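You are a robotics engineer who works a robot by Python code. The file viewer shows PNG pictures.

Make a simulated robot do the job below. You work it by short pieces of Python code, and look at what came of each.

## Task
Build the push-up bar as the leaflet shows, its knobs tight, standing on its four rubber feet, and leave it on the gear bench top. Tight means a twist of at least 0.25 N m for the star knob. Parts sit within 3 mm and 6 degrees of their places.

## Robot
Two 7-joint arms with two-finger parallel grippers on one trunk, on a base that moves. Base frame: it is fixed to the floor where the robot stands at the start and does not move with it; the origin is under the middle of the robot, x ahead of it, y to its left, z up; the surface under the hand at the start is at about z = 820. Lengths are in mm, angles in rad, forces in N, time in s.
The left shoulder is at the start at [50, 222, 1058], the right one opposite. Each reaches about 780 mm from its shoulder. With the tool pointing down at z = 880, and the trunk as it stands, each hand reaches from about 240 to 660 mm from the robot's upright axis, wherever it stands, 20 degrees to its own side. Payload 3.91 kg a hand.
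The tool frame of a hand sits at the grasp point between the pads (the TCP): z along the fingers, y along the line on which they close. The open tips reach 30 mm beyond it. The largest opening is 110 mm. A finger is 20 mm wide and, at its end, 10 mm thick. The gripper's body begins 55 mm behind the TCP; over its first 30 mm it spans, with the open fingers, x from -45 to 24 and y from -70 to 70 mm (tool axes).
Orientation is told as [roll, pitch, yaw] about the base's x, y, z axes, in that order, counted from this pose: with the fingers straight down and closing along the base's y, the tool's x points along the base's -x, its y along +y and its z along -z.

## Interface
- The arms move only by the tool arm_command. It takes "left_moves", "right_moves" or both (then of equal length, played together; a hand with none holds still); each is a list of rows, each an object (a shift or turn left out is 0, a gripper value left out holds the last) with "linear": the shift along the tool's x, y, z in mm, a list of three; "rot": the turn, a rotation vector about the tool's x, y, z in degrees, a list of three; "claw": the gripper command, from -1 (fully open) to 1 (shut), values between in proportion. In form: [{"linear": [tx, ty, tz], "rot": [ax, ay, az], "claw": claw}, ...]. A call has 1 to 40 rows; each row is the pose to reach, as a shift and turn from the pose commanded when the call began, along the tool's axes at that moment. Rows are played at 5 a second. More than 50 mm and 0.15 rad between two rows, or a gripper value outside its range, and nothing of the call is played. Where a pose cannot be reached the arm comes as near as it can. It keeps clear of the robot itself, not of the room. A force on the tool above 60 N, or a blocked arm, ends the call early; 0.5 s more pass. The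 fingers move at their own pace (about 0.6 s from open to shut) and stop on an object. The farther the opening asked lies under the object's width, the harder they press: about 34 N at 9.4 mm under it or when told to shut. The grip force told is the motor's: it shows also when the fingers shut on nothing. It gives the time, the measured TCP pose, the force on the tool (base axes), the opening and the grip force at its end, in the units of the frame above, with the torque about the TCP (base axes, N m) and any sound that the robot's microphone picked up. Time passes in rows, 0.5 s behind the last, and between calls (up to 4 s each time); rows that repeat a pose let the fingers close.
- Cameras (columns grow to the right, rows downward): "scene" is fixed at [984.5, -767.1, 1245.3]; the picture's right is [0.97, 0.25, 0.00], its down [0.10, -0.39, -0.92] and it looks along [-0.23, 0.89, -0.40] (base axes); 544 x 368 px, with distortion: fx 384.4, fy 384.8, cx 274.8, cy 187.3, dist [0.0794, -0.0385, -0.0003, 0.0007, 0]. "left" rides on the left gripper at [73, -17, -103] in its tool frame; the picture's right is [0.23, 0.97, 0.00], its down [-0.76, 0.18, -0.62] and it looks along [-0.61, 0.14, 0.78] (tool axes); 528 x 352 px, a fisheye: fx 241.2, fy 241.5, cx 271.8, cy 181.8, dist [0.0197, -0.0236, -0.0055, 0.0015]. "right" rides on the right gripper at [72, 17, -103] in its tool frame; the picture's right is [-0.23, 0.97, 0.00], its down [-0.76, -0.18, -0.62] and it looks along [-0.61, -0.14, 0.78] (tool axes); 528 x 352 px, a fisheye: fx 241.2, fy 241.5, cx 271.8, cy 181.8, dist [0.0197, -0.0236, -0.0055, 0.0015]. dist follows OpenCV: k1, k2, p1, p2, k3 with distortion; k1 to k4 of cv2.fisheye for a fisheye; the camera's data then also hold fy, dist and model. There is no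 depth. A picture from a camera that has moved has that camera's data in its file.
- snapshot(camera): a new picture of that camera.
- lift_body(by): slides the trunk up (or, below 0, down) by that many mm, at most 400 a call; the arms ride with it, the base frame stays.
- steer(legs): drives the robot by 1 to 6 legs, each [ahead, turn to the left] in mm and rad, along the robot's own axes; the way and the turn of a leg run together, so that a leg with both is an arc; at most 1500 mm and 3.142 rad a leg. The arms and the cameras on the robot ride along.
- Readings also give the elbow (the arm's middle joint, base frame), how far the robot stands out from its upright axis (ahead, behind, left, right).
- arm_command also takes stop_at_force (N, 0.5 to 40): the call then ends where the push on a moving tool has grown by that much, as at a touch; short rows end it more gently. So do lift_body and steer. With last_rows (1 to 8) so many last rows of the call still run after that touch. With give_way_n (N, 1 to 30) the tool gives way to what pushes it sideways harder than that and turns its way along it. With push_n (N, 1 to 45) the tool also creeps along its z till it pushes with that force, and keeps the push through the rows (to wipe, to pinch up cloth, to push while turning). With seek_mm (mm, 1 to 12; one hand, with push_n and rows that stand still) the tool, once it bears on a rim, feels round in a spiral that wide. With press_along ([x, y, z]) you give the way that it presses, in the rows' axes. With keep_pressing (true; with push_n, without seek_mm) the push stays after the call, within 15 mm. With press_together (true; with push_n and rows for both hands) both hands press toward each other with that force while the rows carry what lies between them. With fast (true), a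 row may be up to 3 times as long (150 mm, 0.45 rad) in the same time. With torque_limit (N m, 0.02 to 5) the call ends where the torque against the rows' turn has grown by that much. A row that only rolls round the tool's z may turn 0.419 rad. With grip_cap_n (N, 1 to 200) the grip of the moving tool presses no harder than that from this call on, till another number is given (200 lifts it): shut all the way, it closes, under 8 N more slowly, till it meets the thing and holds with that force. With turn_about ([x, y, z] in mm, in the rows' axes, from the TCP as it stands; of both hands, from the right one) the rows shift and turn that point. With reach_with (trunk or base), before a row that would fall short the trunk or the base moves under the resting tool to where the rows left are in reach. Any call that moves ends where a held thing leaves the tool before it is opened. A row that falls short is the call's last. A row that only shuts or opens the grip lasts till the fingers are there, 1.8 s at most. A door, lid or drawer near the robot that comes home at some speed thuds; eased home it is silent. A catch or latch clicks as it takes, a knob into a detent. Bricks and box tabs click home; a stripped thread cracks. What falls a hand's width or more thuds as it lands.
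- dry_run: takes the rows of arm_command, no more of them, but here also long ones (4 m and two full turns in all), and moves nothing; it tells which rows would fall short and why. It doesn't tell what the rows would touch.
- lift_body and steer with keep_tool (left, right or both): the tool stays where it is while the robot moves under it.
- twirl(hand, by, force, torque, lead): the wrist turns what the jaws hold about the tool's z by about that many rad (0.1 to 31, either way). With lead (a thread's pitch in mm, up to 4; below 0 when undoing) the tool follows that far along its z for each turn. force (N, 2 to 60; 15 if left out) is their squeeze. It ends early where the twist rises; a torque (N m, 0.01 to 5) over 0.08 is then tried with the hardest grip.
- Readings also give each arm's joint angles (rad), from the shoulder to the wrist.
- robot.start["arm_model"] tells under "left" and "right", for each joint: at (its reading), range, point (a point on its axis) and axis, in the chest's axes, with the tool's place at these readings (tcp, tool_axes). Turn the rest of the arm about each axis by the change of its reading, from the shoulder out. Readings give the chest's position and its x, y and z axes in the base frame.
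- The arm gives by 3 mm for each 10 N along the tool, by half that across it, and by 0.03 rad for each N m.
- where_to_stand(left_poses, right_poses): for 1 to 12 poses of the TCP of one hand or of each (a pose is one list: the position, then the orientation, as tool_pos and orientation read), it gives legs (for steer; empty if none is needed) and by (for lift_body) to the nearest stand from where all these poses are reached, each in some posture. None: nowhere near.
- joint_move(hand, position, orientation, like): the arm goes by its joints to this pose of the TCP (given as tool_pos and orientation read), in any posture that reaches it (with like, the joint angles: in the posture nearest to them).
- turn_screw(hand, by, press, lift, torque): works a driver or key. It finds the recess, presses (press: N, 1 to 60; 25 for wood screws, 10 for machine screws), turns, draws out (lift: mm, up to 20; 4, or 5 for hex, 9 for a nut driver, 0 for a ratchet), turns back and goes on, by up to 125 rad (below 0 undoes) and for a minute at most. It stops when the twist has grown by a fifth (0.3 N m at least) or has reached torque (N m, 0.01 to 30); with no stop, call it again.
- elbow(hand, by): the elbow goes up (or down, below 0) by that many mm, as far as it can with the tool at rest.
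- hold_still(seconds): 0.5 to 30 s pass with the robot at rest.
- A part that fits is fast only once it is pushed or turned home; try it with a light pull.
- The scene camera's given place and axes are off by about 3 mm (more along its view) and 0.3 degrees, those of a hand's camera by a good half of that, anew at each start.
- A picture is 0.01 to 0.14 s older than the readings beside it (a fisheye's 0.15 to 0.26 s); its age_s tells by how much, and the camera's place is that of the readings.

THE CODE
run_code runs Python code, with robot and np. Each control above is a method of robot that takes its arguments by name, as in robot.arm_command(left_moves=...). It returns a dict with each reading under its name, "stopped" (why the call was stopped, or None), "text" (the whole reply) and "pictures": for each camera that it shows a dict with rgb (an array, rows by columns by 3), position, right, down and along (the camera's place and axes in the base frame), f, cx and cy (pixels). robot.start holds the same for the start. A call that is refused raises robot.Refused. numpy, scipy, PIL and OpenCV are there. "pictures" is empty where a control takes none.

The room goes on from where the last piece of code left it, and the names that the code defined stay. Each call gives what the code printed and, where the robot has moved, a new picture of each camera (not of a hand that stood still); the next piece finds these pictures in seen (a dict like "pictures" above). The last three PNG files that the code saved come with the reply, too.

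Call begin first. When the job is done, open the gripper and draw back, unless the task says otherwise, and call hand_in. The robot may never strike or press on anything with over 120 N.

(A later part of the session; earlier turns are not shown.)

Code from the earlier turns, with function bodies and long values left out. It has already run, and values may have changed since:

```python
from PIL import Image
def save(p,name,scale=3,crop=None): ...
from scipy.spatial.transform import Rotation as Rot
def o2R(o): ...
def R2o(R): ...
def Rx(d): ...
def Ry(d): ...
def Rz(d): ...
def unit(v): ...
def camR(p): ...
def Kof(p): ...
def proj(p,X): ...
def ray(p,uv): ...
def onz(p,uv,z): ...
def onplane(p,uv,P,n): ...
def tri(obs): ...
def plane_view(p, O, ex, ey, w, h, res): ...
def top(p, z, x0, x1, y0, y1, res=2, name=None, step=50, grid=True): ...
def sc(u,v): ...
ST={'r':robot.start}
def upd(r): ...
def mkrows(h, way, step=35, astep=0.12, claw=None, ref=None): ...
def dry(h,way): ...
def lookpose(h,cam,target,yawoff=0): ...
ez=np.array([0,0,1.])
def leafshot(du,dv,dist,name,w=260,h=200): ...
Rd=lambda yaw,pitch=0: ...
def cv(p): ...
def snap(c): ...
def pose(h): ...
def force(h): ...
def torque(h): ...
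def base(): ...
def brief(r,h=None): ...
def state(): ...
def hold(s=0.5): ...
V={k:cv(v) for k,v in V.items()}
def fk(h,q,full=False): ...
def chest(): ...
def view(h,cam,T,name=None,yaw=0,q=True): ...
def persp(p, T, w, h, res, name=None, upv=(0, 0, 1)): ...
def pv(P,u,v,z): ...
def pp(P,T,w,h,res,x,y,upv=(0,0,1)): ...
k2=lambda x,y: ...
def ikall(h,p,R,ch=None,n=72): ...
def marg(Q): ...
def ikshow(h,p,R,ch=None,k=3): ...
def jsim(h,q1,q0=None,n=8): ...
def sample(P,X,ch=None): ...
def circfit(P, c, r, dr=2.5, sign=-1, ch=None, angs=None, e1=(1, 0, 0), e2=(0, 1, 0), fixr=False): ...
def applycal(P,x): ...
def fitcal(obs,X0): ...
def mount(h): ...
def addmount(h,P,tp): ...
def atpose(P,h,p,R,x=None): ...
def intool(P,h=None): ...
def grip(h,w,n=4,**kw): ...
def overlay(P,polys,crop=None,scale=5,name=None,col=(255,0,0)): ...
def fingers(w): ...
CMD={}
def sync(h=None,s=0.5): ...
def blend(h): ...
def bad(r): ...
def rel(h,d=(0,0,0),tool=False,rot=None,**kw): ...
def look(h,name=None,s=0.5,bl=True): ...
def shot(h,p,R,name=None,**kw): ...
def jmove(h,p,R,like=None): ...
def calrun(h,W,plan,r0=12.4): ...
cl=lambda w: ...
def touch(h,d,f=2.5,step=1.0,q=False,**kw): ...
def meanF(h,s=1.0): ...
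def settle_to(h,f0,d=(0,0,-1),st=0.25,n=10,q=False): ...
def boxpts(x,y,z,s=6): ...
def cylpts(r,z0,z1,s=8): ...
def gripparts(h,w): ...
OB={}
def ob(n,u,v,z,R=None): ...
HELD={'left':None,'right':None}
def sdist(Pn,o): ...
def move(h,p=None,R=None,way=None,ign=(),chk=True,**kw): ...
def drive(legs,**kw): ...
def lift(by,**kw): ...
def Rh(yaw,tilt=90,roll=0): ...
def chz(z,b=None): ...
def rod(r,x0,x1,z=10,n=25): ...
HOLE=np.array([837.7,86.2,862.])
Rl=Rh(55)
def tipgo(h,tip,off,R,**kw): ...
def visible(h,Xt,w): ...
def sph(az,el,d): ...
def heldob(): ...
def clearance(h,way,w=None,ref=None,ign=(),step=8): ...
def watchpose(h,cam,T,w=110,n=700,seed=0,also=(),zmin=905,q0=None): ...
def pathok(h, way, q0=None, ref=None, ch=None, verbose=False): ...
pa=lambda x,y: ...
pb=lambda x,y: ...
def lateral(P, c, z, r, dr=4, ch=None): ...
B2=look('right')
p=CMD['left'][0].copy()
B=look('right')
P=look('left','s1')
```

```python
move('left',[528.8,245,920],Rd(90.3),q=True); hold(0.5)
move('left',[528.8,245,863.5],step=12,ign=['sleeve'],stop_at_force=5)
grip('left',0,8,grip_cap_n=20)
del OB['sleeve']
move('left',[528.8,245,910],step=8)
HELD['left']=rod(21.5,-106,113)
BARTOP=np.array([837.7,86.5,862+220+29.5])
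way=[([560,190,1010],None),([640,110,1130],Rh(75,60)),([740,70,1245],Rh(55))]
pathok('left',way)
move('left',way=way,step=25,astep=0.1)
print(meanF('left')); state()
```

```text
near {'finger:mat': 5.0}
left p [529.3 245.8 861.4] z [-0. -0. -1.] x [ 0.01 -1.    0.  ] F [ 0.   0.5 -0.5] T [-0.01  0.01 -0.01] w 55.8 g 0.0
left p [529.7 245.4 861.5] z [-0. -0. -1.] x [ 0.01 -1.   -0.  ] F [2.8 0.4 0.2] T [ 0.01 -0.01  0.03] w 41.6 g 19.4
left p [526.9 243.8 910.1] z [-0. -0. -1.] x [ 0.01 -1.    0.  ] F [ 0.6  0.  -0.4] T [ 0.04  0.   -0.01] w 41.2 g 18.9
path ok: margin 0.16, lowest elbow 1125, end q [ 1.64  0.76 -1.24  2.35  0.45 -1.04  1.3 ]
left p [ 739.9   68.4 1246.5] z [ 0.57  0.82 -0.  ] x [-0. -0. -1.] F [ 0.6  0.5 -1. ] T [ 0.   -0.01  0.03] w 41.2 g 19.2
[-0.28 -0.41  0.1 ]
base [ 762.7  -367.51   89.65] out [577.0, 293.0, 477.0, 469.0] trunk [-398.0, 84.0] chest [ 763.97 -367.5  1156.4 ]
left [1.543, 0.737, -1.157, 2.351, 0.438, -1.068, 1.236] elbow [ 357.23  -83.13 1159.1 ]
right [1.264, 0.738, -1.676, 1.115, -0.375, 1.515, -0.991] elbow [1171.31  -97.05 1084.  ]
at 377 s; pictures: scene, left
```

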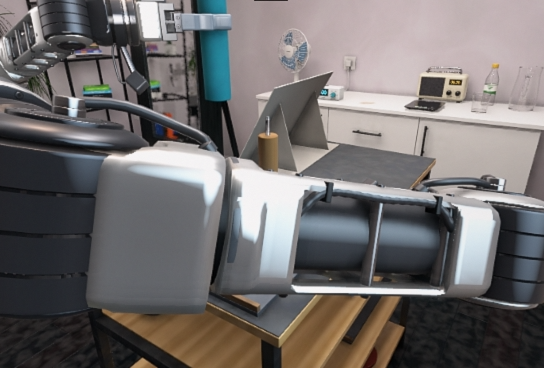

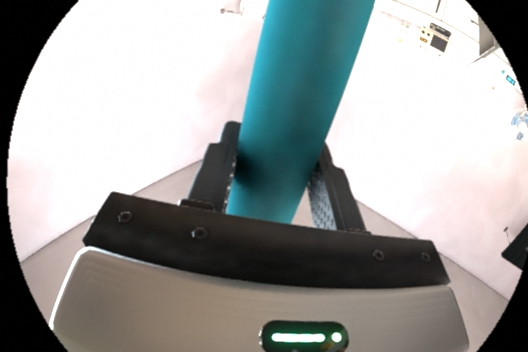

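```python
SE=np.array([113,0,9.5])
tipgo('left',BARTOP+[0,0,15],SE,Rl,step=20,q=True); hold(0.5)
tipgo('left',[837.7,86.5,1088],SE,Rl,step=8,ign=['barV'],stop_at_force=3)
T=np.array([837.7,86.5,1085])
w3=watchpose('right',T+sph(30,5,210),T,also=[T+[0,0,40],T-[0,0,40]],zmin=950)
pathok('right',[w3]); print(clearance('right',[w3]))
```

```text
left p [ 832.8   79.1 1202. ] z [0.57 0.82 0.  ] x [ 0.  0. -1.] F [ 0.1 -0.5  0.1] T [ 0.   -0.01  0.  ] w 41.2 g 19.4
watch right [ 939.  113. 1042.] z [-0.96 -0.23 -0.14] x [-0.25  0.56  0.79] q [ 1.26  0.87 -1.35  1.24 -0.31  1.44 -0.98] cost 0.38
path ok: margin 0.51, lowest elbow 1090, end q [ 1.26  0.87 -1.35  1.24 -0.31  1.44 -0.98]
{}
at 381 s; pictures: scene, left
```

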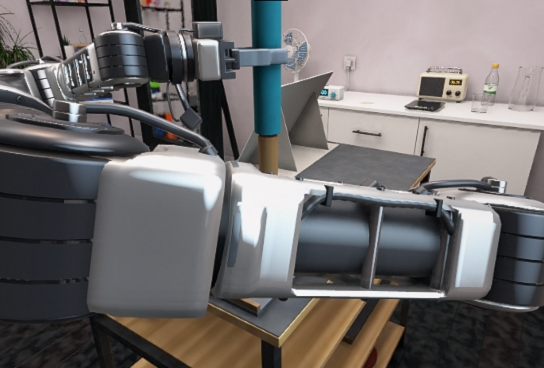

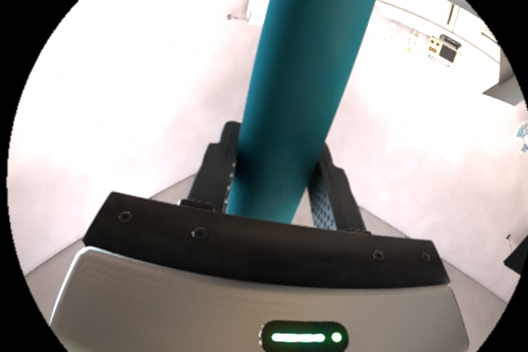

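```python
move('right',way=[w3],q=True); B=look('right'); q3=np.array(ST['r']['right_joint angles']); sn=snap('scene')
w4=watchpose('right',T+sph(-35,5,210),T,also=[T+[0,0,40],T-[0,0,40]],zmin=950)
via=((w3[0]+w4[0])/2+[40,0,0],Rot.from_matrix([w3[1],w4[1]]).mean().as_matrix())
pathok('right',[via,w4]); move('right',way=[via,w4],q=True); A=look('right')
for nm,P in (('A',A),('B',B),('scene',sn)):
    print(nm,[lateral(P,T,z,16,3)[1:] for z in (1040,1060,1072)],[lateral(P,T,z,21.5,3)[1:] for z in (1100,1120,1150,1250)],lateral(P,T,1060,16)[0])
Image.fromarray(np.hstack([persp(P,T,70,110,7) for P in (A,B,sn)])).save('a.png')
```

```text
watch right [ 944.   38. 1020.] z [-0.91  0.2  -0.36] x [-0.36 -0.82  0.45] q [ 0.73  1.3  -0.86  2.   -0.74  0.79 -2.27] cost 1.92
path ok: margin 0.51, lowest elbow 1115, end q [ 1.04  1.34 -1.21  2.   -0.61  0.74 -2.38]
A [(np.float64(-0.18), np.float64(16.58)), (np.float64(-0.3), np.float64(15.95)), (np.float64(-0.13), np.float64(16.38))] [(np.float64(0.45), np.float64(21.35)), (np.float64(0.53), np.float64(21.48)), (np.float64(0.7), np.float64(21.45)), (np.float64(2.1), np.float64(20.8))] [0.57 0.82 0.  ]
B [(np.float64(-0.43), np.float64(16.53)), (np.float64(0.55), np.float64(17.05)), (np.float64(0.75), np.float64(17.2))] [(np.float64(0.93), np.float64(21.48)), (np.float64(1.2), np.float64(21.6)), (np.float64(0.95), np.float64(22.0)), (np.float64(-0.8), np.float64(19.65))] [-0.51  0.86  0.  ]
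scene [(np.float64(0.0), np.float64(18.35)), (np.float64(0.65), np.float64(15.75)), (np.float64(0.28), np.float64(15.83))] [(np.float64(-0.08), np.float64(21.13)), (np.float64(0.8), np.float64(21.75)), (np.float64(-0.43), np.float64(21.03)), (np.float64(-0.83), np.float64(20.98))] [0.82 0.57 0.  ]
at 386 s; pictures: scene, right, left, a.png
```

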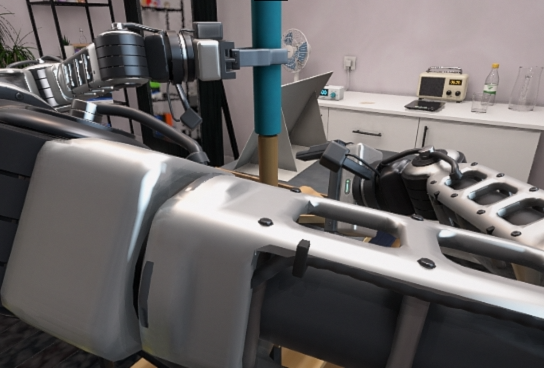

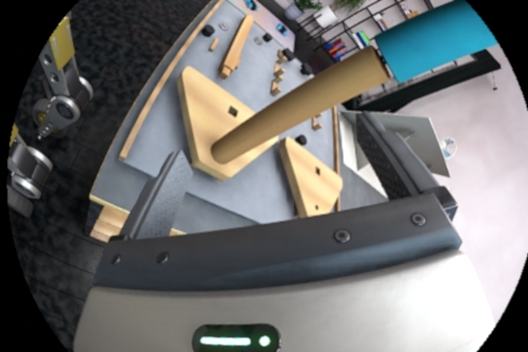

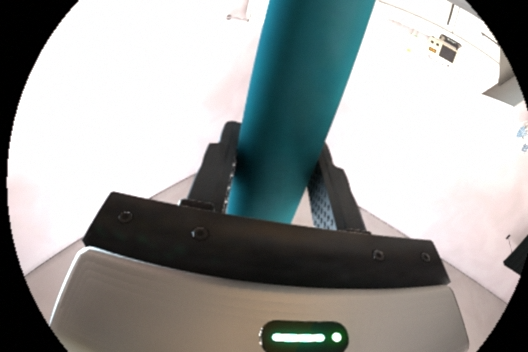

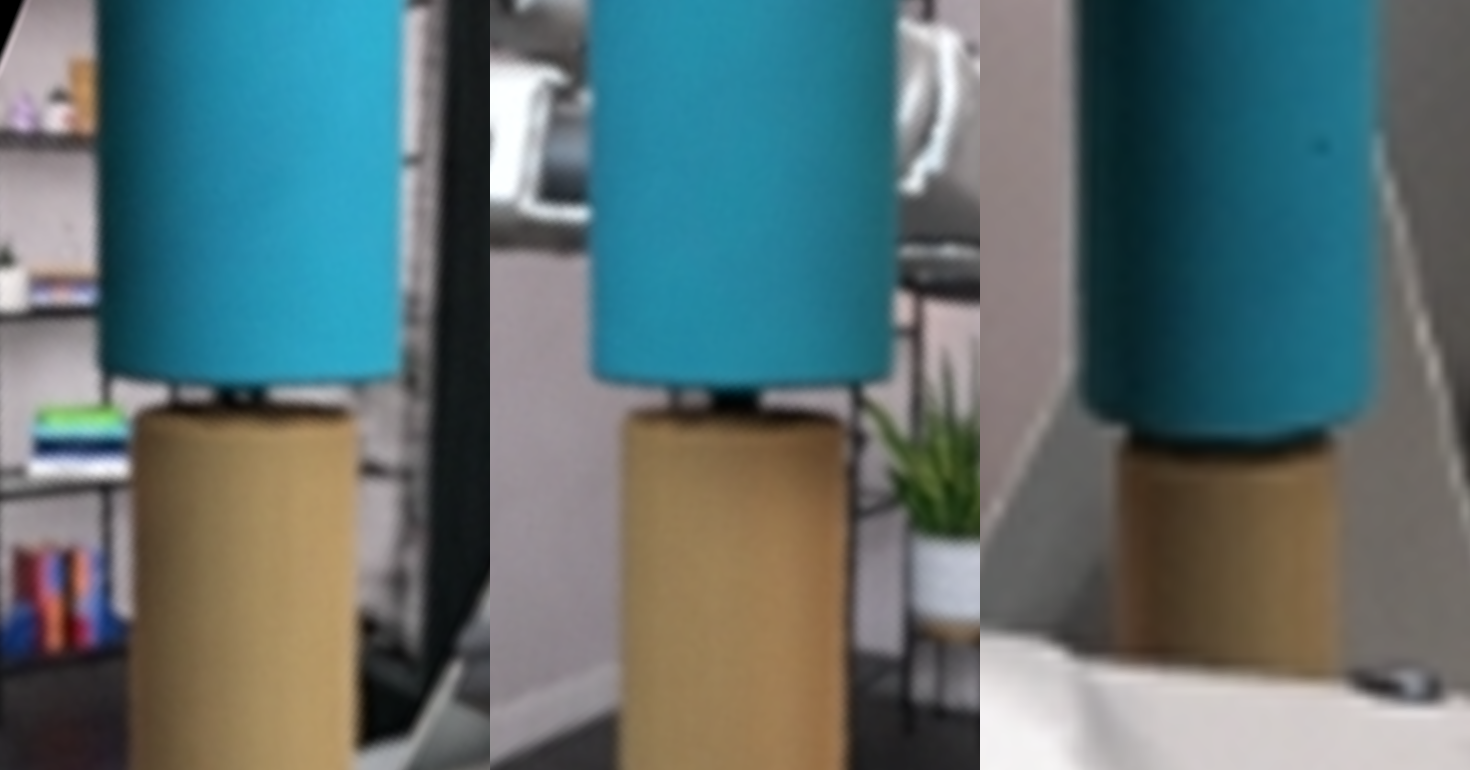

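```python
rel('left',[0.42,-1.09,0],q=True,ign=['barV']); f0=meanF('left'); print(f0)
touch('left',[0,0,-25],3.5,1.0)
print(meanF('left')-f0,torque('left'))
A=look('right'); persp(A,T,70,110,6,'a.png')
```

```text
[ 0.06  0.44 -0.6 ]
touch: no contact cmd [ 832.7   77.6 1176. ]
left p [ 832.2   76.8 1176.7] z [0.57 0.82 0.  ] x [ 0.  0. -1.] F [ 0.3  0.2 -0.5] T [-0.02 -0.01 -0.01] w 41.2 g 18.3
[ 0.92 -0.21  0.  ] [ 0.01 -0.02  0.02]
at 395 s; pictures: scene, left, a.png
```

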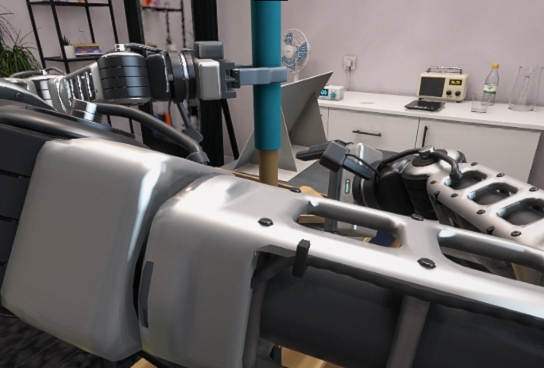

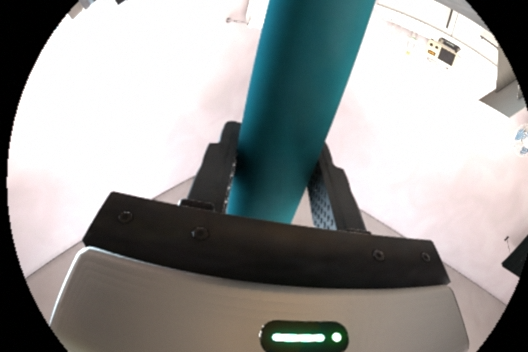

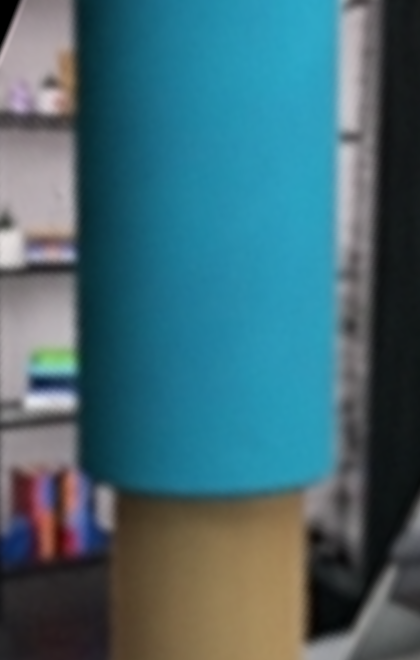

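```python
HELD['left']=None
print(clearance('left',[(CMD['left'][0]+[0,0,-203],None)],ign=['barV']))
for i in range(3):
    if touch('left',[0,0,-62],4,4): break
else:
    touch('left',[0,0,-22],4,1)
print(meanF('left'),torque('left'));state()
A=look('right'); Image.fromarray(np.hstack([persp(A,[837.7,86.5,z],80,90,7) for z in (875,1085)])).save('a.png')
```

```text
{'cam:plateR': 6.0}
touch: no contact cmd [ 832.7   77.6 1114. ]
left p [ 831.4   77.  1114.3] z [ 0.57  0.82 -0.  ] x [-0. -0. -1.] F [ 0.6  0.5 -0.5] T [-0.02 -0.02 -0.04] w 41.2 g 18.9
touch: no contact cmd [ 832.7   77.6 1052. ]
left p [ 832.8   77.2 1051.7] z [0.57 0.82 0.  ] x [ 0. -0. -1.] F [ 0.1  0.  -0.8] T [ 0.01 -0.01  0.  ] w 41.2 g 18.8
touch: no contact cmd [832.7  77.6 990. ]
left p [832.2  77.9 991.1] z [ 0.57  0.82 -0.  ] x [-0.  0. -1.] F [ 0.6 -0.3  0.2] T [ 0.01 -0.04  0.  ] w 41.2 g 18.9
touch: STOP stopped in row 17 (left hand): the force on the tool changed by as much as was asked; the  cmd [832.7  77.6 975.7]
left p [832.3  76.9 975.7] z [ 0.57  0.82 -0.  ] x [-0. -0. -1.] F [ 0.4 -0.4  0.6] T [ 0.02 -0.02 -0.02] w 41.2 g 18.7
[-0.42  0.91 -0.3 ] [0.03 0.   0.02]
base [ 762.7  -367.51   89.65] out [487.0, 293.0, 383.0, 573.0] trunk [-399.0, 84.0] chest [ 764.07 -367.78 1157.  ]
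left [0.96, 0.435, -1.606, 2.004, -0.644, -0.981, 1.604] elbow [437.18 -90.5  996.4 ]
right [1.093, 1.349, -1.271, 2.002, -0.593, 0.733, -2.388] elbow [1273.38 -239.58 1121.9 ]
at 414 s; pictures: scene, left, a.png
```

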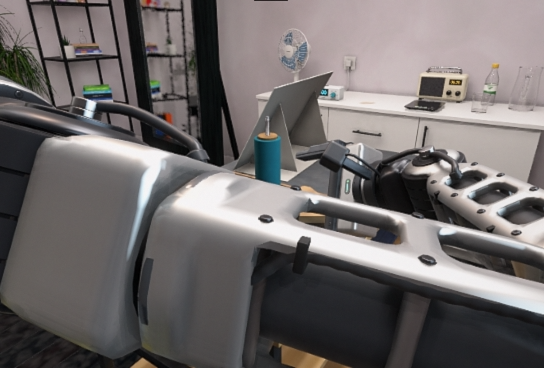

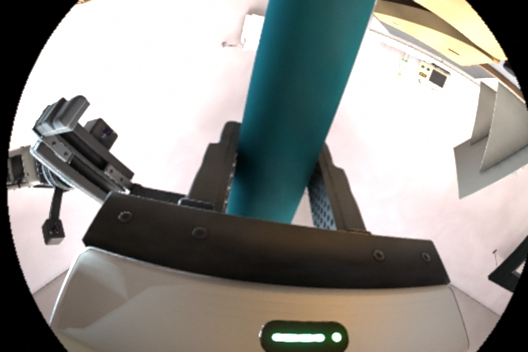

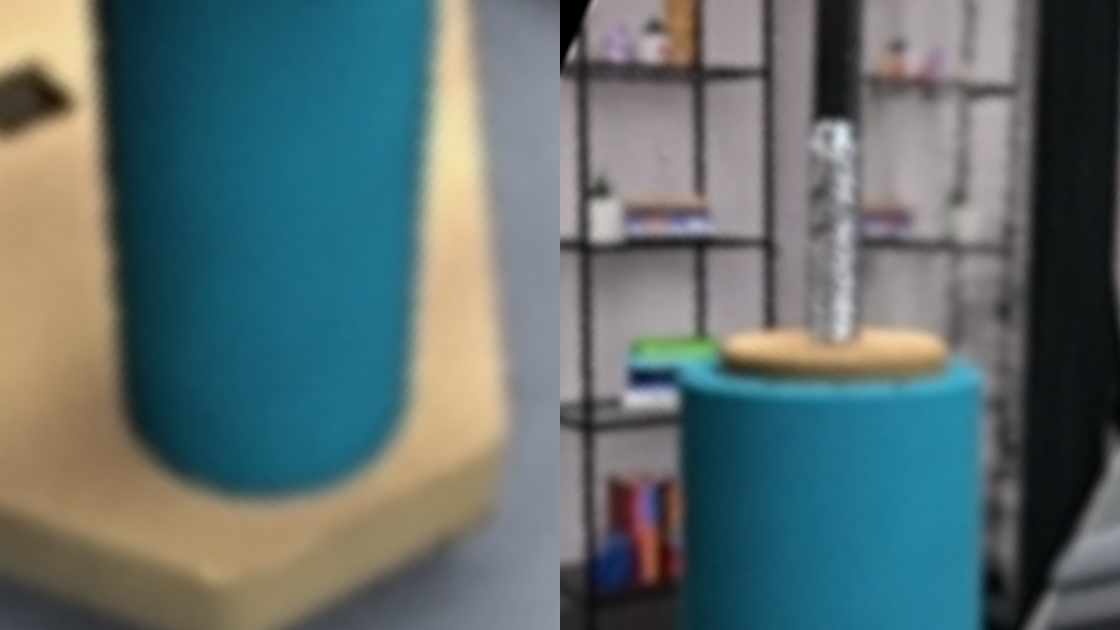

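```python
grip('left',80,8)
rel('left',[0,0,-75],tool=True,step=15,ign=['barV'])
ob('barV',(815.5,860),(64.5,108.5),(862,1083)); ob('stud',(833,842),(82,91),(1082,1113))
for y in (0,90): print(y); ikshow('left',[751,87,975] if y==0 else [761,77,975],Rh(y),k=3)
way=[([660,40,1000],Rh(40,50)),([500,56,960],Rd(0))]
pathok('left',way); move('left',way=way,claw=cl(40),q=True)
look('left','br1'); shot('left',[590,56,960],Rd(0),'br2')
Image.fromarray(np.hstack([top(V[k],851,420,700,20,100,4.5,step=10) for k in ('br1','br2')])).save('a.png')
```

```text
left p [832.3  76.9 975.7] z [ 0.57  0.82 -0.  ] x [-0. -0. -1.] F [-0.1  0.1  0.1] T [ 0.01  0.03 -0.02] w 80.4 g 0.0
  near {'cam:plateR': 8.7}
left p [790.8  15.  977. ] z [ 0.57  0.82 -0.  ] x [-0. -0. -1.] F [0.7 0.  0.2] T [ 0.03  0.01 -0.02] w 80.4 g 0.0
0
  q [ 1.14  0.73 -1.56  1.56 -0.01  0.73  1.15] m 0.95 elbow [ 360. -102. 1059.]
  q [ 0.71  0.61 -0.91  1.56 -0.72  0.87  1.64] m 0.95 elbow [ 386. -143.  972.]
  q [ 0.98  0.71 -1.33  1.56 -0.27  0.75  1.34] m 0.95 elbow [ 363. -116. 1029.]
90
  q [ 0.44  0.23 -1.19  2.   -0.97 -1.36  1.22] m 0.51 elbow [ 493. -184.  894.]
  q [ 0.59  0.27 -1.33  2.   -0.89 -1.48  1.31] m 0.51 elbow [ 481. -152.  916.]
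  q [ 0.31  0.17 -1.07  2.   -1.04 -1.23  1.14] m 0.51 elbow [ 510. -218.  878.]
path ok: margin 0.09, lowest elbow 1011, end q [ 1.98  0.97 -2.12  1.89  1.73 -1.31 -0.74]
at 423 s; pictures: scene, left, a.png
```

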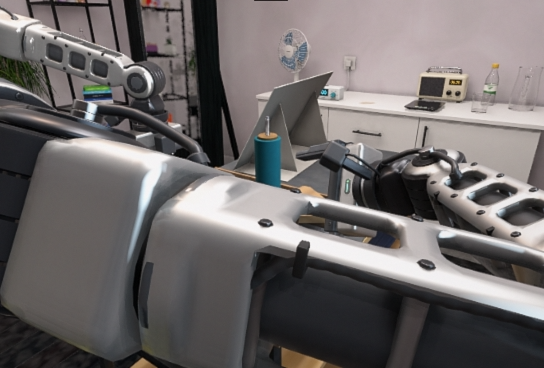

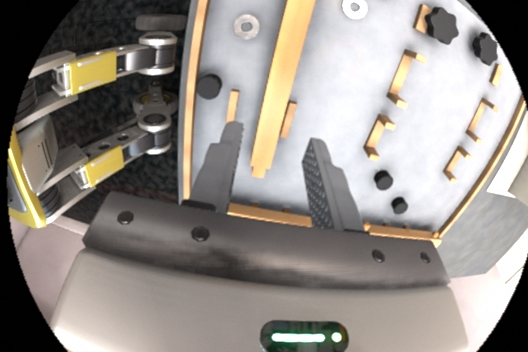

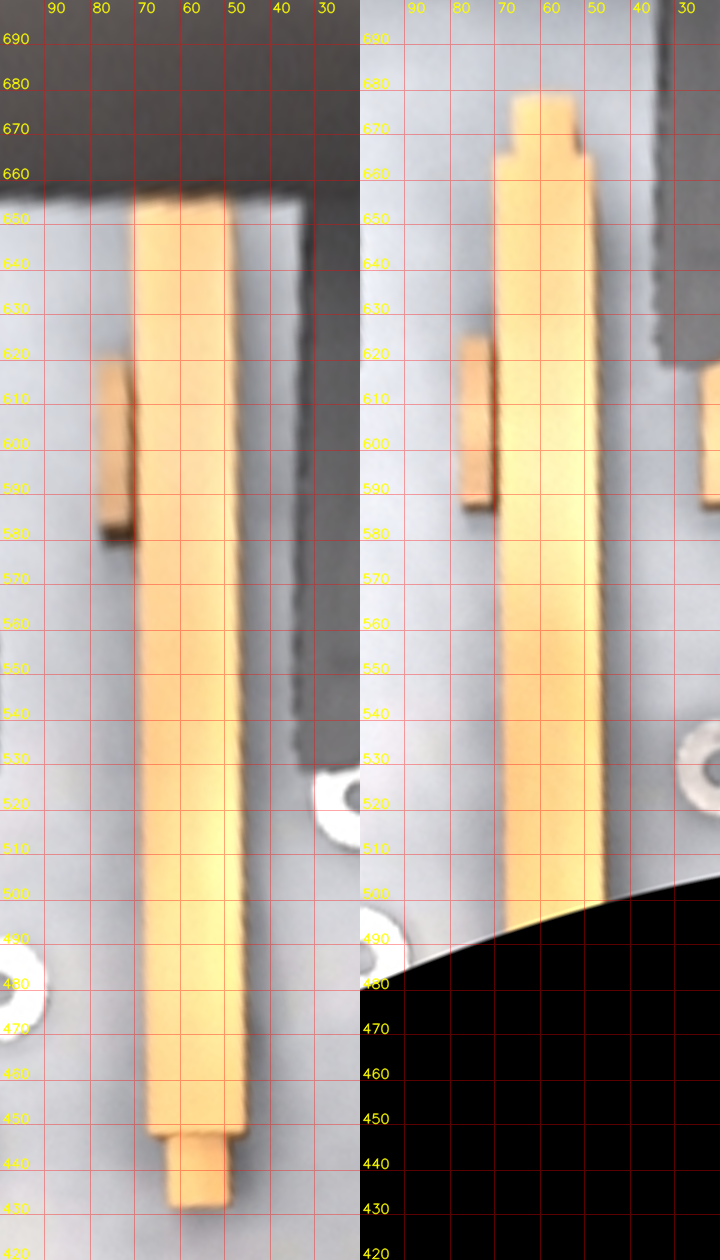

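```python
move('left',[560,57.7,900],Rd(0.85),q=True,claw=cl(34)); hold(0.5)
move('left',[560,57.7,861],step=10,ign=['brace'],stop_at_force=5)
grip('left',0,8,grip_cap_n=200)
del OB['brace']
move('left',[560,57.7,900],step=8,ign=['brace'])
HELD['left']=np.vstack([boxpts((-108,112),(-11,11),(10,32)),boxpts((-124,128),(-7,7),(14,28))])
TEN=np.array([128.3,0,21.0]); MORT=np.array([760.7,86.8,862.]); Rl=Rh(-0.45)
way=[([570,60,1000],None),([640,70,1030],Rh(0,60)),(MORT+[-30,0,30]-Rl@TEN,Rl),(MORT+[0,0,12]-Rl@TEN,Rl)]
pathok('left',way); move('left',way=way,step=25,astep=0.1)
print(meanF('left')); state()
```

```text
near {'finger:mat': 2.5, 'finger:bench': 10.5}
left p [560.4  58.7 862.7] z [ 0. -0. -1.] x [-1.   -0.02 -0.  ] F [-0.3  0.1 -0.3] T [-0.06  0.01 -0.03] w 33.9 g 0.2
left p [560.3  58.6 862.5] z [ 0. -0. -1.] x [-1.   -0.02 -0.  ] F [ 0.3  0.3 -1. ] T [0. 0. 0.] w 20.8 g 34.3
left p [561.2  56.4 901. ] z [ 0. -0. -1.] x [-1.   -0.02 -0.  ] F [ 0.8  0.5 -0.1] T [0. 0. 0.] w 20.8 g 34.5
path ok: margin 0.13, lowest elbow 1018, end q [ 0.9   0.73 -1.14  1.62  2.68 -0.79 -1.61]
left p [ 739.7   87.7 1004. ] z [ 1.   -0.01  0.  ] x [ 0. -0. -1.] F [-0.2  0.6 -0.2] T [ 0.   -0.01 -0.02] w 20.8 g 34.2
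[-0.1   0.28 -0.5 ]
base [ 762.7  -367.51   89.65] out [510.0, 293.0, 474.0, 573.0] trunk [-399.0, 84.0] chest [ 764.12 -367.02 1157.4 ]
left [0.822, 0.696, -1.018, 1.62, 2.56, -0.82, -1.517] elbow [ 365.41 -133.93 1002.5 ]
right [1.082, 1.349, -1.26, 2.002, -0.597, 0.735, -2.384] elbow [1273.65 -244.99 1122.  ]
at 436 s; pictures: scene, left
```

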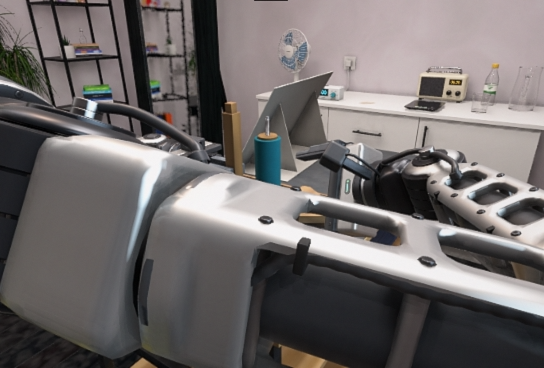

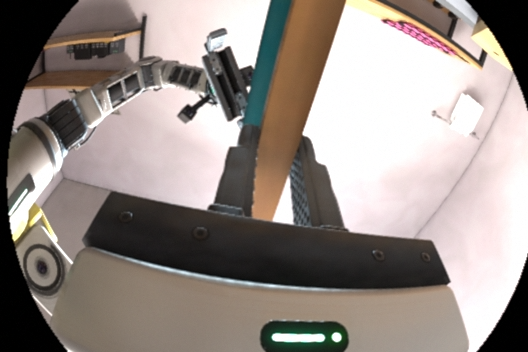

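```python
T=MORT+[0,0,8]
w5=watchpose('right',T+sph(-32,28,215),T); w6=watchpose('right',T+sph(-100,28,190),T)
def viaout(a,b,C,out=40):
    m=(a[0]+b[0])/2; d=m-C; d[2]=0
    return (m+unit(d)*out+[0,0,10],Rot.from_matrix([a[1],b[1]]).mean().as_matrix())
v1=viaout(CMD['right'],w5,T); v2=viaout(w5,w6,T,30)
pathok('right',[v1,w5,v2,w6],verbose=True); print(clearance('right',[v1,w5,v2,w6]))
```

```text
watch right [800. -43. 948.] z [-0.94  0.29  0.15] x [0.31 0.64 0.7 ] q [ 0.36  0.95 -1.11  2.11  0.17  0.39 -1.8 ] cost 1.50
none 228
Traceback (most recent call last):
  File "code64", line 7, in <module>
    v1=viaout(CMD['right'],w5,T); v2=viaout(w5,w6,T,30)
                                     ~~~~~~^^^^^^^^^^^^
  File "code64", line 5, in viaout
    m=(a[0]+b[0])/2; d=m-C; d[2]=0
            ~^^^
TypeError: 'NoneType' object is not subscriptable
at 436 s; pictures: none, as the robot has not moved
```

```python
w6=watchpose('right',T+sph(-90,30,225),T) or watchpose('right',T+sph(-80,30,240),T)
w5=watchpose('right',T+sph(-28,30,240),T)
v1=viaout(CMD['right'],w5,T); v2=viaout(w5,w6,T,30)
pathok('right',[v1,w5,v2,w6],verbose=True); print(clearance('right',[v1,w5,v2,w6]))
```

```text
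watch right [740.  -2. 915.] z [ 0.01  0.39 -0.92] x [ 0.51 -0.8  -0.33] q [ 1.62  0.14 -1.84  1.99 -2.02  1.45 -1.75] cost 2.24
watch right [836. -43. 931.] z [-1.    0.02  0.06] x [0.07 0.26 0.96] q [ 0.84  1.06 -1.56  1.95  0.09  0.71 -2.1 ] cost 0.89
   [923. -26. 985.] [ 0.61  1.34 -1.    2.05 -0.39  0.82 -2.1 ] [1272. -261. 1094.]
   [836. -43. 931.] [ 0.59  1.04 -1.25  1.95 -0.15  0.71 -1.9 ] [1233. -221. 1021.]
   [795. -52. 933.] [ 1.1   0.71 -1.31  1.98 -1.29  1.22 -1.6 ] [1167. -103. 1055.]
   [740.  -2. 915.] [ 1.53  0.16 -1.77  1.99 -2.07  1.53 -1.79] [1016.  -21. 1142.]
path ok: margin 0.46, lowest elbow 1021, end q [ 1.53  0.16 -1.77  1.99 -2.07  1.53 -1.79]
{'body:barV': -8.0, 'wrist:barV': 1.9, 'body:o_body': 11.6}
at 436 s; pictures: none, as the robot has not moved
```

```python
pts=[CMD['right'],v1,w5,v2,w6]
for a_,b_ in zip(pts[:-1],pts[1:]): print(a_[0].round(),b_[0].round(),clearance('right',[b_],ref=a_))
```

```text
[ 944.   37. 1019.] [923. -26. 985.] {}
[923. -26. 985.] [836. -43. 931.] {}
[836. -43. 931.] [795. -52. 933.] {'body:barV': -8.0, 'wrist:barV': 11.9}
[795. -52. 933.] [740.  -2. 915.] {'body:barV': -1.7, 'wrist:barV': 1.9, 'body:o_body': 11.6}
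at 436 s; pictures: none, as the robot has not moved
```

```python
move('right',way=[v1,w5],q=True); A=look('right')
way=[(w5[0]+[0,-60,10],None),(v2[0]+[-10,-50,10],v2[1]),(w6[0]+[0,-50,15],w6[1]),w6]
pathok('right',way); print(clearance('right',way))
move('right',way=way,q=True); B=look('right')
Image.fromarray(np.hstack([persp(A,T,50,60,14),persp(B,T,50,60,14)])).save('a.png')
```

```text
path ok: margin 0.34, lowest elbow 1039, end q [ 1.63  0.14 -1.84  1.99 -2.01  1.45 -1.75]
{}
at 446 s; pictures: scene, right, a.png
```

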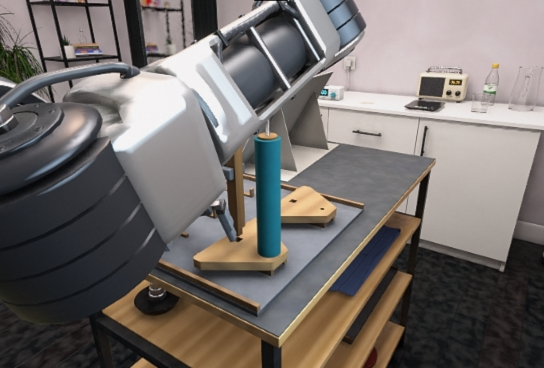

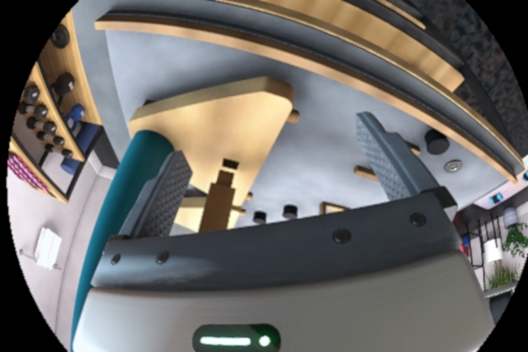

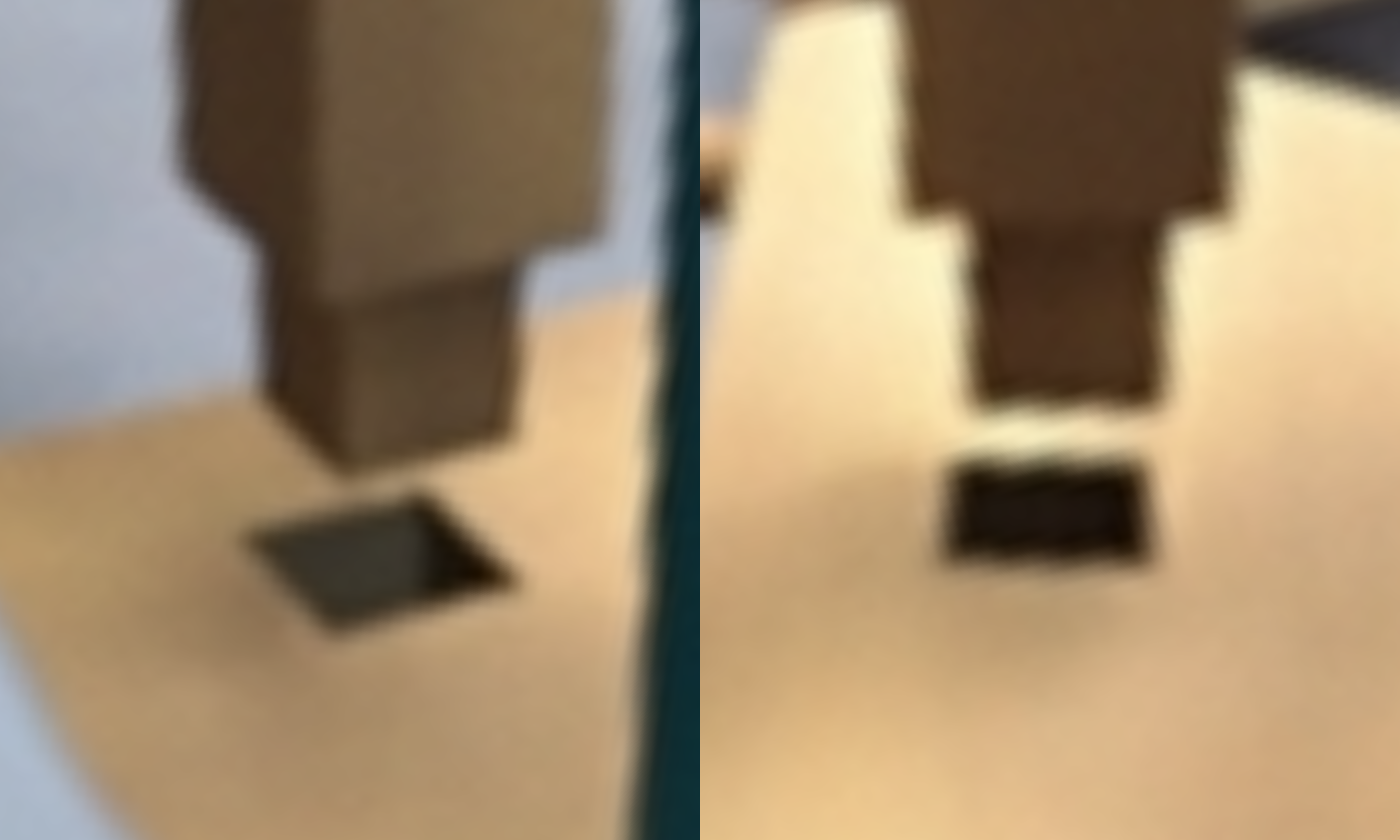

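```python
HELD['left']=None
rel('left',[-1.46,0.18,-8],step=4,q=True); f0=meanF('left'); print(f0)
B=look('right'); im1=persp(B,T,50,60,12)
touch('left',[0,0,-24],4,1.0)
print(meanF('left')-f0,torque('left'))
B=look('right'); Image.fromarray(np.hstack([im1,persp(B,T,50,60,12)])).save('a.png')
```

```text
[ 0.82 -0.24 -1.5 ]
touch: STOP stopped in row 23 (left hand): the force on the tool changed by as much as was asked; the  cmd [738.2  87.1 975.2]
left p [737.   86.6 975.2] z [ 1.   -0.01  0.  ] x [ 0. -0. -1.] F [ 0.8 -0.2  0.1] T [ 0.02 -0.05 -0.04] w 20.8 g 33.9
[-0.19 -0.07  0.5 ] [-0.01 -0.04  0.03]
at 456 s; pictures: scene, left, a.png
```

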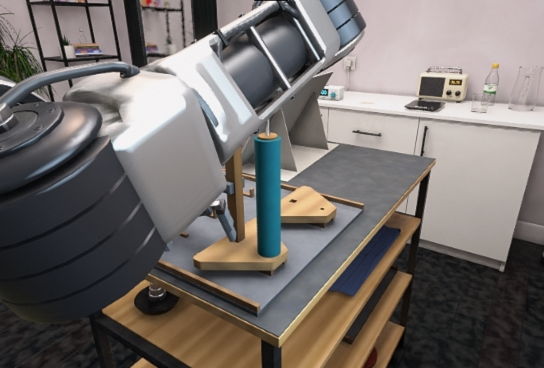

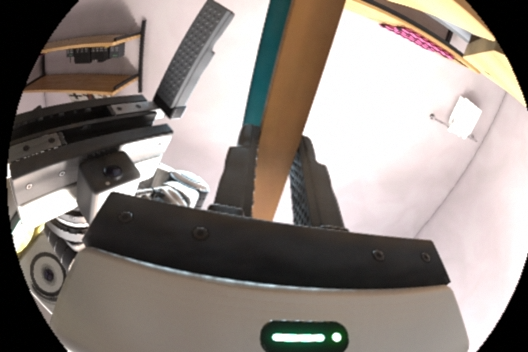

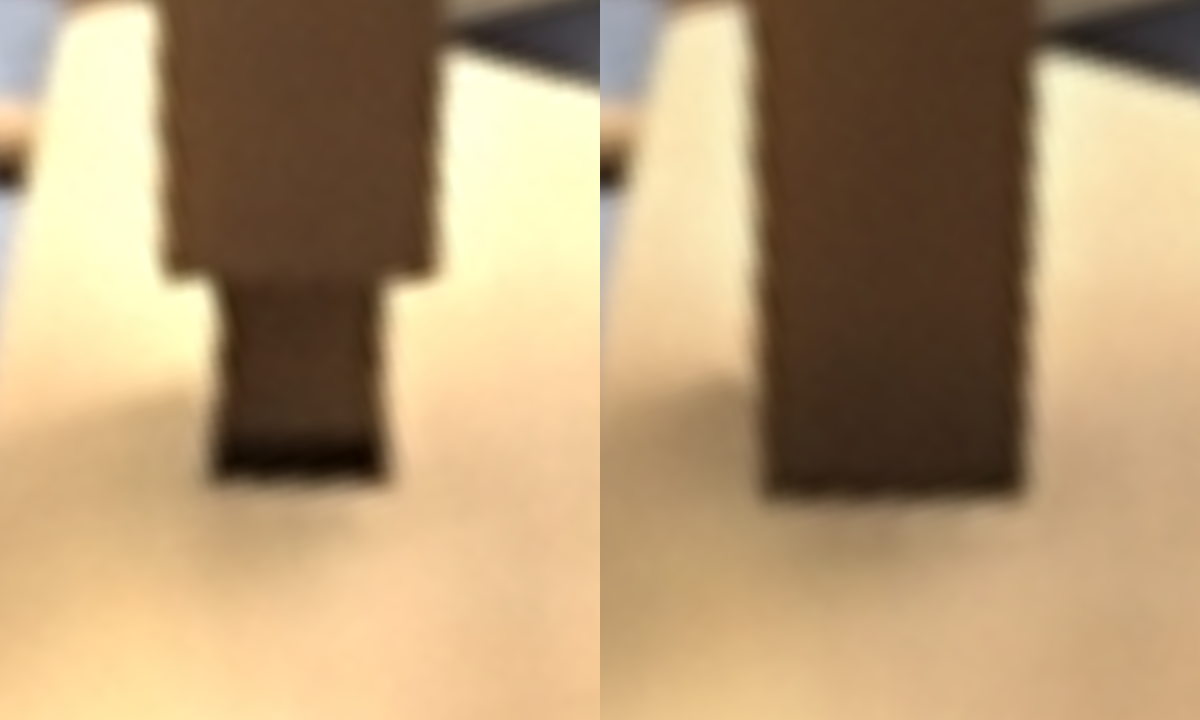

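```python
touch('left',[0,0,-9],18,0.75)
for z in (975.2,977,979):
    p=CMD['left'][0].copy(); p[2]=z; move('left',p,step=2,q=True); print(z,meanF('left'),torque('left'),pose('left')[0])
B2=look('right'); Image.fromarray(np.hstack([persp(B,T,90,70,7),persp(B2,T,90,70,7)])).save('a.png')
```

```text
touch: no contact cmd [738.2  87.1 966.2]
left p [736.7  86.5 974.8] z [ 1.   -0.01  0.01] x [ 0.01  0.   -1.  ] F [-2.2 -0.7 16.3] T [-0.07 -0.07 -0.03] w 20.8 g 33.5
975.2 [0.66 0.54 0.  ] [ 0.07 -0.07  0.  ] [739.69  87.27 974.4 ]
977 [-0.88 -0.2  -0.1 ] [0.03 0.   0.01] [739.41  86.86 978.2 ]
979 [ 0.34  0.54 -0.9 ] [ 0.02 -0.    0.02] [738.57  87.74 979.3 ]
at 465 s; pictures: scene, left, a.png
```

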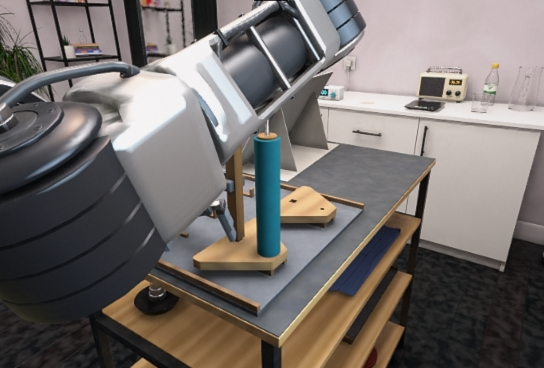

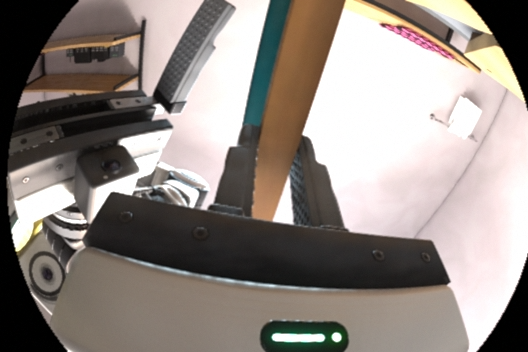

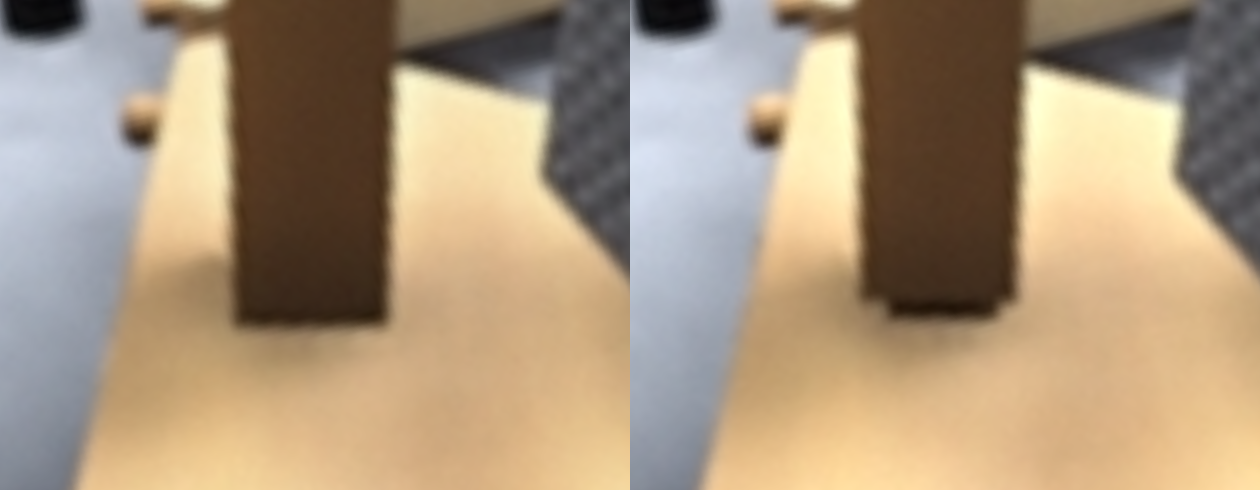

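```python
p=CMD['left'][0].copy(); p[2]=974.6; move('left',p,step=2,q=True); print(meanF('left'))
grip('left',50,8)
rel('left',[0,0,-80],tool=True,step=15)
ob('braceV',(749,772),(75,98),(862,1099))
B=look('right'); sn=snap('scene')
move('right',way=[(CMD['right'][0]+[20,-60,30],None),([950,-20,1020],Rd(90))],q=True)
move('left',way=[([580,60,1020],Rh(30,45)),([560,60,1040],Rd(90))],q=True,claw=-1)
sn=snap('scene'); persp(sn,[800,86,985],260,320,3.5,'a.png'); state()
```

```text
[ 0.2 -1.2  2.7]
left p [738.1  87.3 974. ] z [ 1.   -0.01  0.  ] x [ 0.  0. -1.] F [ 0.  -0.4  0.1] T [-0.02  0.03  0.03] w 50.1 g 0.1
left p [657.8  87.4 974.9] z [ 1.   -0.01  0.  ] x [ 0.  0. -1.] F [-0.4  0.5 -0.3] T [ 0.    0.   -0.02] w 50.1 g 0.0
base [ 762.74 -367.61   89.65] out [472.0, 293.0, 500.0, 510.0] trunk [-399.0, 84.0] chest [ 763.62 -367.72 1157.6 ]
left [1.546, 0.845, -1.297, 1.859, 1.627, -1.82, 1.023] elbow [ 334.35 -103.91 1157.  ]
right [2.159, 0.887, -2.049, 2.192, -1.274, 1.363, -1.957] elbow [1205.89 -149.87 1262.7 ]
at 478 s; pictures: scene, right, left, a.png
```

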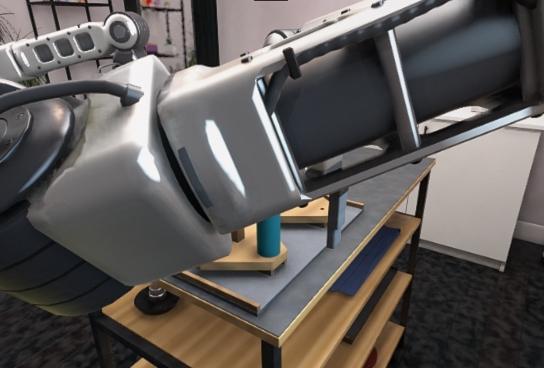

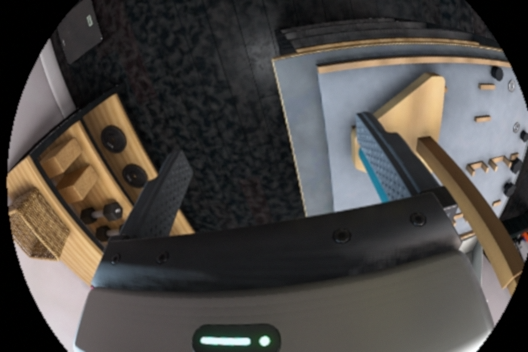

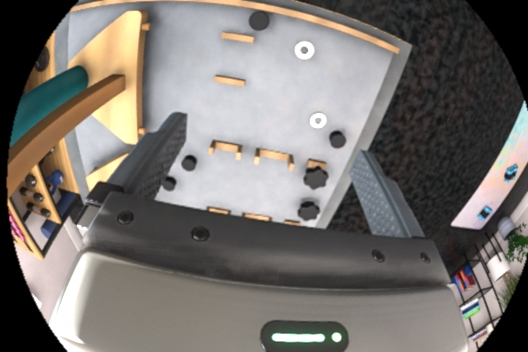

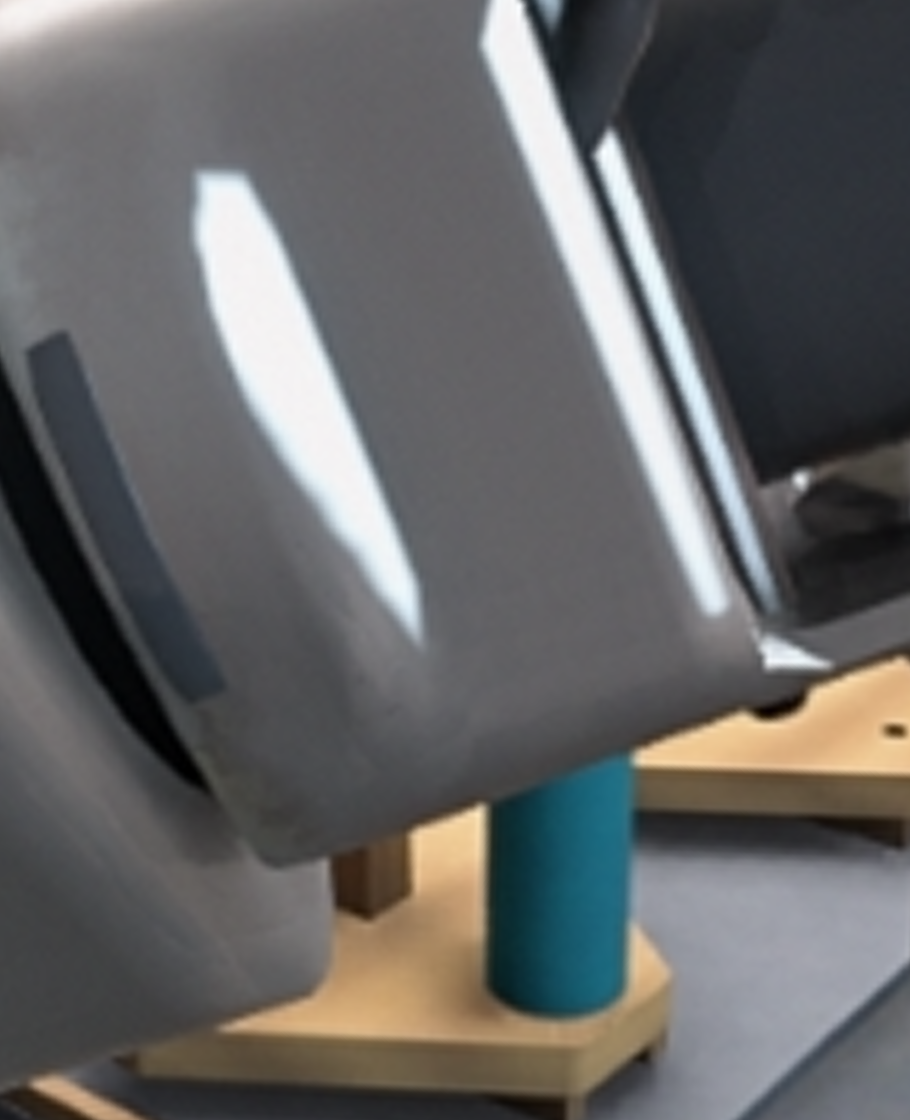

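```python
P=V['room2']
for nm,uv in dict(foot=(372,36),topnear=(398,131),basket=(420,150),roller=(480,128)).items(): print(nm,onplane(P,uv,[1740,0,0],[1,0,0]).round(), onplane(P,uv,[1900,0,0],[1,0,0]).round())
def Rp(yaw,side):  # horizontal tool, jaws closing vertically; side=+1: camera to the left of the pointing direction
    z=sph(yaw,0,1); x=side*np.cross(ez,z); return np.stack([x,np.cross(z,x),z],1)
for V0 in (150,230):
  for zc in (1100,1180):
    ch=chz(zc,[1390,V0,180]); print('V0',V0,'zc',zc)
    for side in (-1,1):
        print(' side',side); ikshow('right',[910,330,853],Rp(180,side),ch,1); ikshow('right',[840,120,1130],Rp(180,side),ch,1)
```

```text
foot [1740.  -38.    2.] [1900.   41. -120.]
topnear [1740. -100.  753.] [1900.  -28.  714.]
basket [1740.   23.  897.] [1900.  108.  874.]
roller [1740.  620.  814.] [1900.  772.  782.]
V0 150 zc 1100
 side -1
  q [ 1.01  0.84 -1.85  2.01 -0.77 -1.4   0.42] m 0.50 elbow [1163.  581.  981.]
  q [ 2.1   0.09 -2.01  1.78  0.44 -1.47  0.44] m 0.49 elbow [1078.  381. 1243.]
 side 1
  q [-0.03  0.49 -0.55  2.01  2.14  0.68 -0.21] m 0.50 elbow [1330.  503.  832.]
  q [ 2.22  0.03 -2.13  1.78  0.53 -1.4  -2.58] m 0.42 elbow [1096.  364. 1271.]
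V0 150 zc 1180
 side -1
  q [ 0.04  0.54 -0.75  1.74 -1.33 -0.75  0.24] m 0.77 elbow [1314.  513.  918.]
  q [ 1.13  0.15 -1.28  1.77 -0.38 -1.5  -0.28] m 0.51 elbow [1069.  397. 1058.]
 side 1
  q [-0.05  0.43 -0.59  1.74  1.74  0.62  0.2 ] m 0.77 elbow [1337.  487.  905.]
  q [ 0.88  0.04 -1.03  1.77 -0.57 -1.37  2.62] m 0.39 elbow [1103.  367.  999.]
V0 230 zc 1100
 side -1
  q [ 0.8   0.6  -1.61  1.93 -0.8  -1.42  0.19] m 0.58 elbow [1157.  605.  921.]
  q [ 1.61 -0.08 -1.52  1.5   0.04 -1.59 -0.05] m 0.32 elbow [1045.  408. 1114.]
 side 1
  q [ 0.63  0.6  -1.41  1.93  2.26  1.31  0.09] m 0.58 elbow [1186.  603.  894.]
  q [ 1.27 -0.16 -1.17  1.5  -0.34 -1.53  2.73] m 0.24 elbow [1060.  386. 1022.]
V0 230 zc 1180
 side -1
  q [ 0.37  0.48 -1.22  1.67 -1.15 -1.11  0.23] m 0.85 elbow [1235.  574.  929.]
  q [ 1.44 -0.08 -1.6   1.49 -0.13 -1.58  0.03] m 0.32 elbow [1048.  408. 1142.]
 side 1
  q [ 0.37  0.48 -1.22  1.67  1.99  1.11  0.23] m 0.85 elbow [1235.  574.  929.]
  q [ 1.79 -0.15 -1.96  1.49  0.26 -1.56 -2.75] m 0.25 elbow [1054.  388. 1235.]
at 478 s; pictures: none, as the robot has not moved
```

```python
lift(80)
move('left',[560,40,1190],Rd(90),q=True); move('right',[965,40,1190],Rd(90),q=True)
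drive([[-240,0],[0,-90]])
b=base(); drive([[0,-b[2]],[1330-b[0],0],[0,90]])
b=base(); drive([[0,90-b[2]],[170-b[1],0]])
state(); brief(ST['r'])
```

```text
chest z 1236.6 [-479.0, 4.0]
base [ 761.71 -609.73   -2.83] out [457.0, 293.0, 498.0, 494.0]
base [1331.21 -607.5    88.44] out [456.0, 293.0, 498.0, 494.0]
base [1330.51  175.32   89.99] out [456.0, 293.0, 498.0, 494.0]
base [1330.51  175.32   89.99] out [456.0, 293.0, 498.0, 494.0] trunk [-480.0, 2.0] chest [1332.32  174.36 1237.6 ]
left [1.836, 0.852, -1.419, 1.845, 1.848, -1.855, 1.051] elbow [ 898.71  428.33 1300.1 ]
right [2.225, 0.81, -1.934, 1.845, -1.114, 1.583, -2.197] elbow [1756.37  399.38 1366.1 ]
left p [1129.5  580.7 1193.6] z [ 0. -0. -1.] x [-0. -1.  0.] F [ 1.3  0.9 -0.4] T [ 0.04 -0.02 -0.03] w 109.3 g 0.0
right p [1533.5  580.9 1188.8] z [-0. -0. -1.] x [ 0.01 -1.    0.  ] F [ 0.3  1.  -0.5] T [-0.02  0.03  0.  ] w 109.9 g 0.1
at 502 s; pictures: scene, right, left
```

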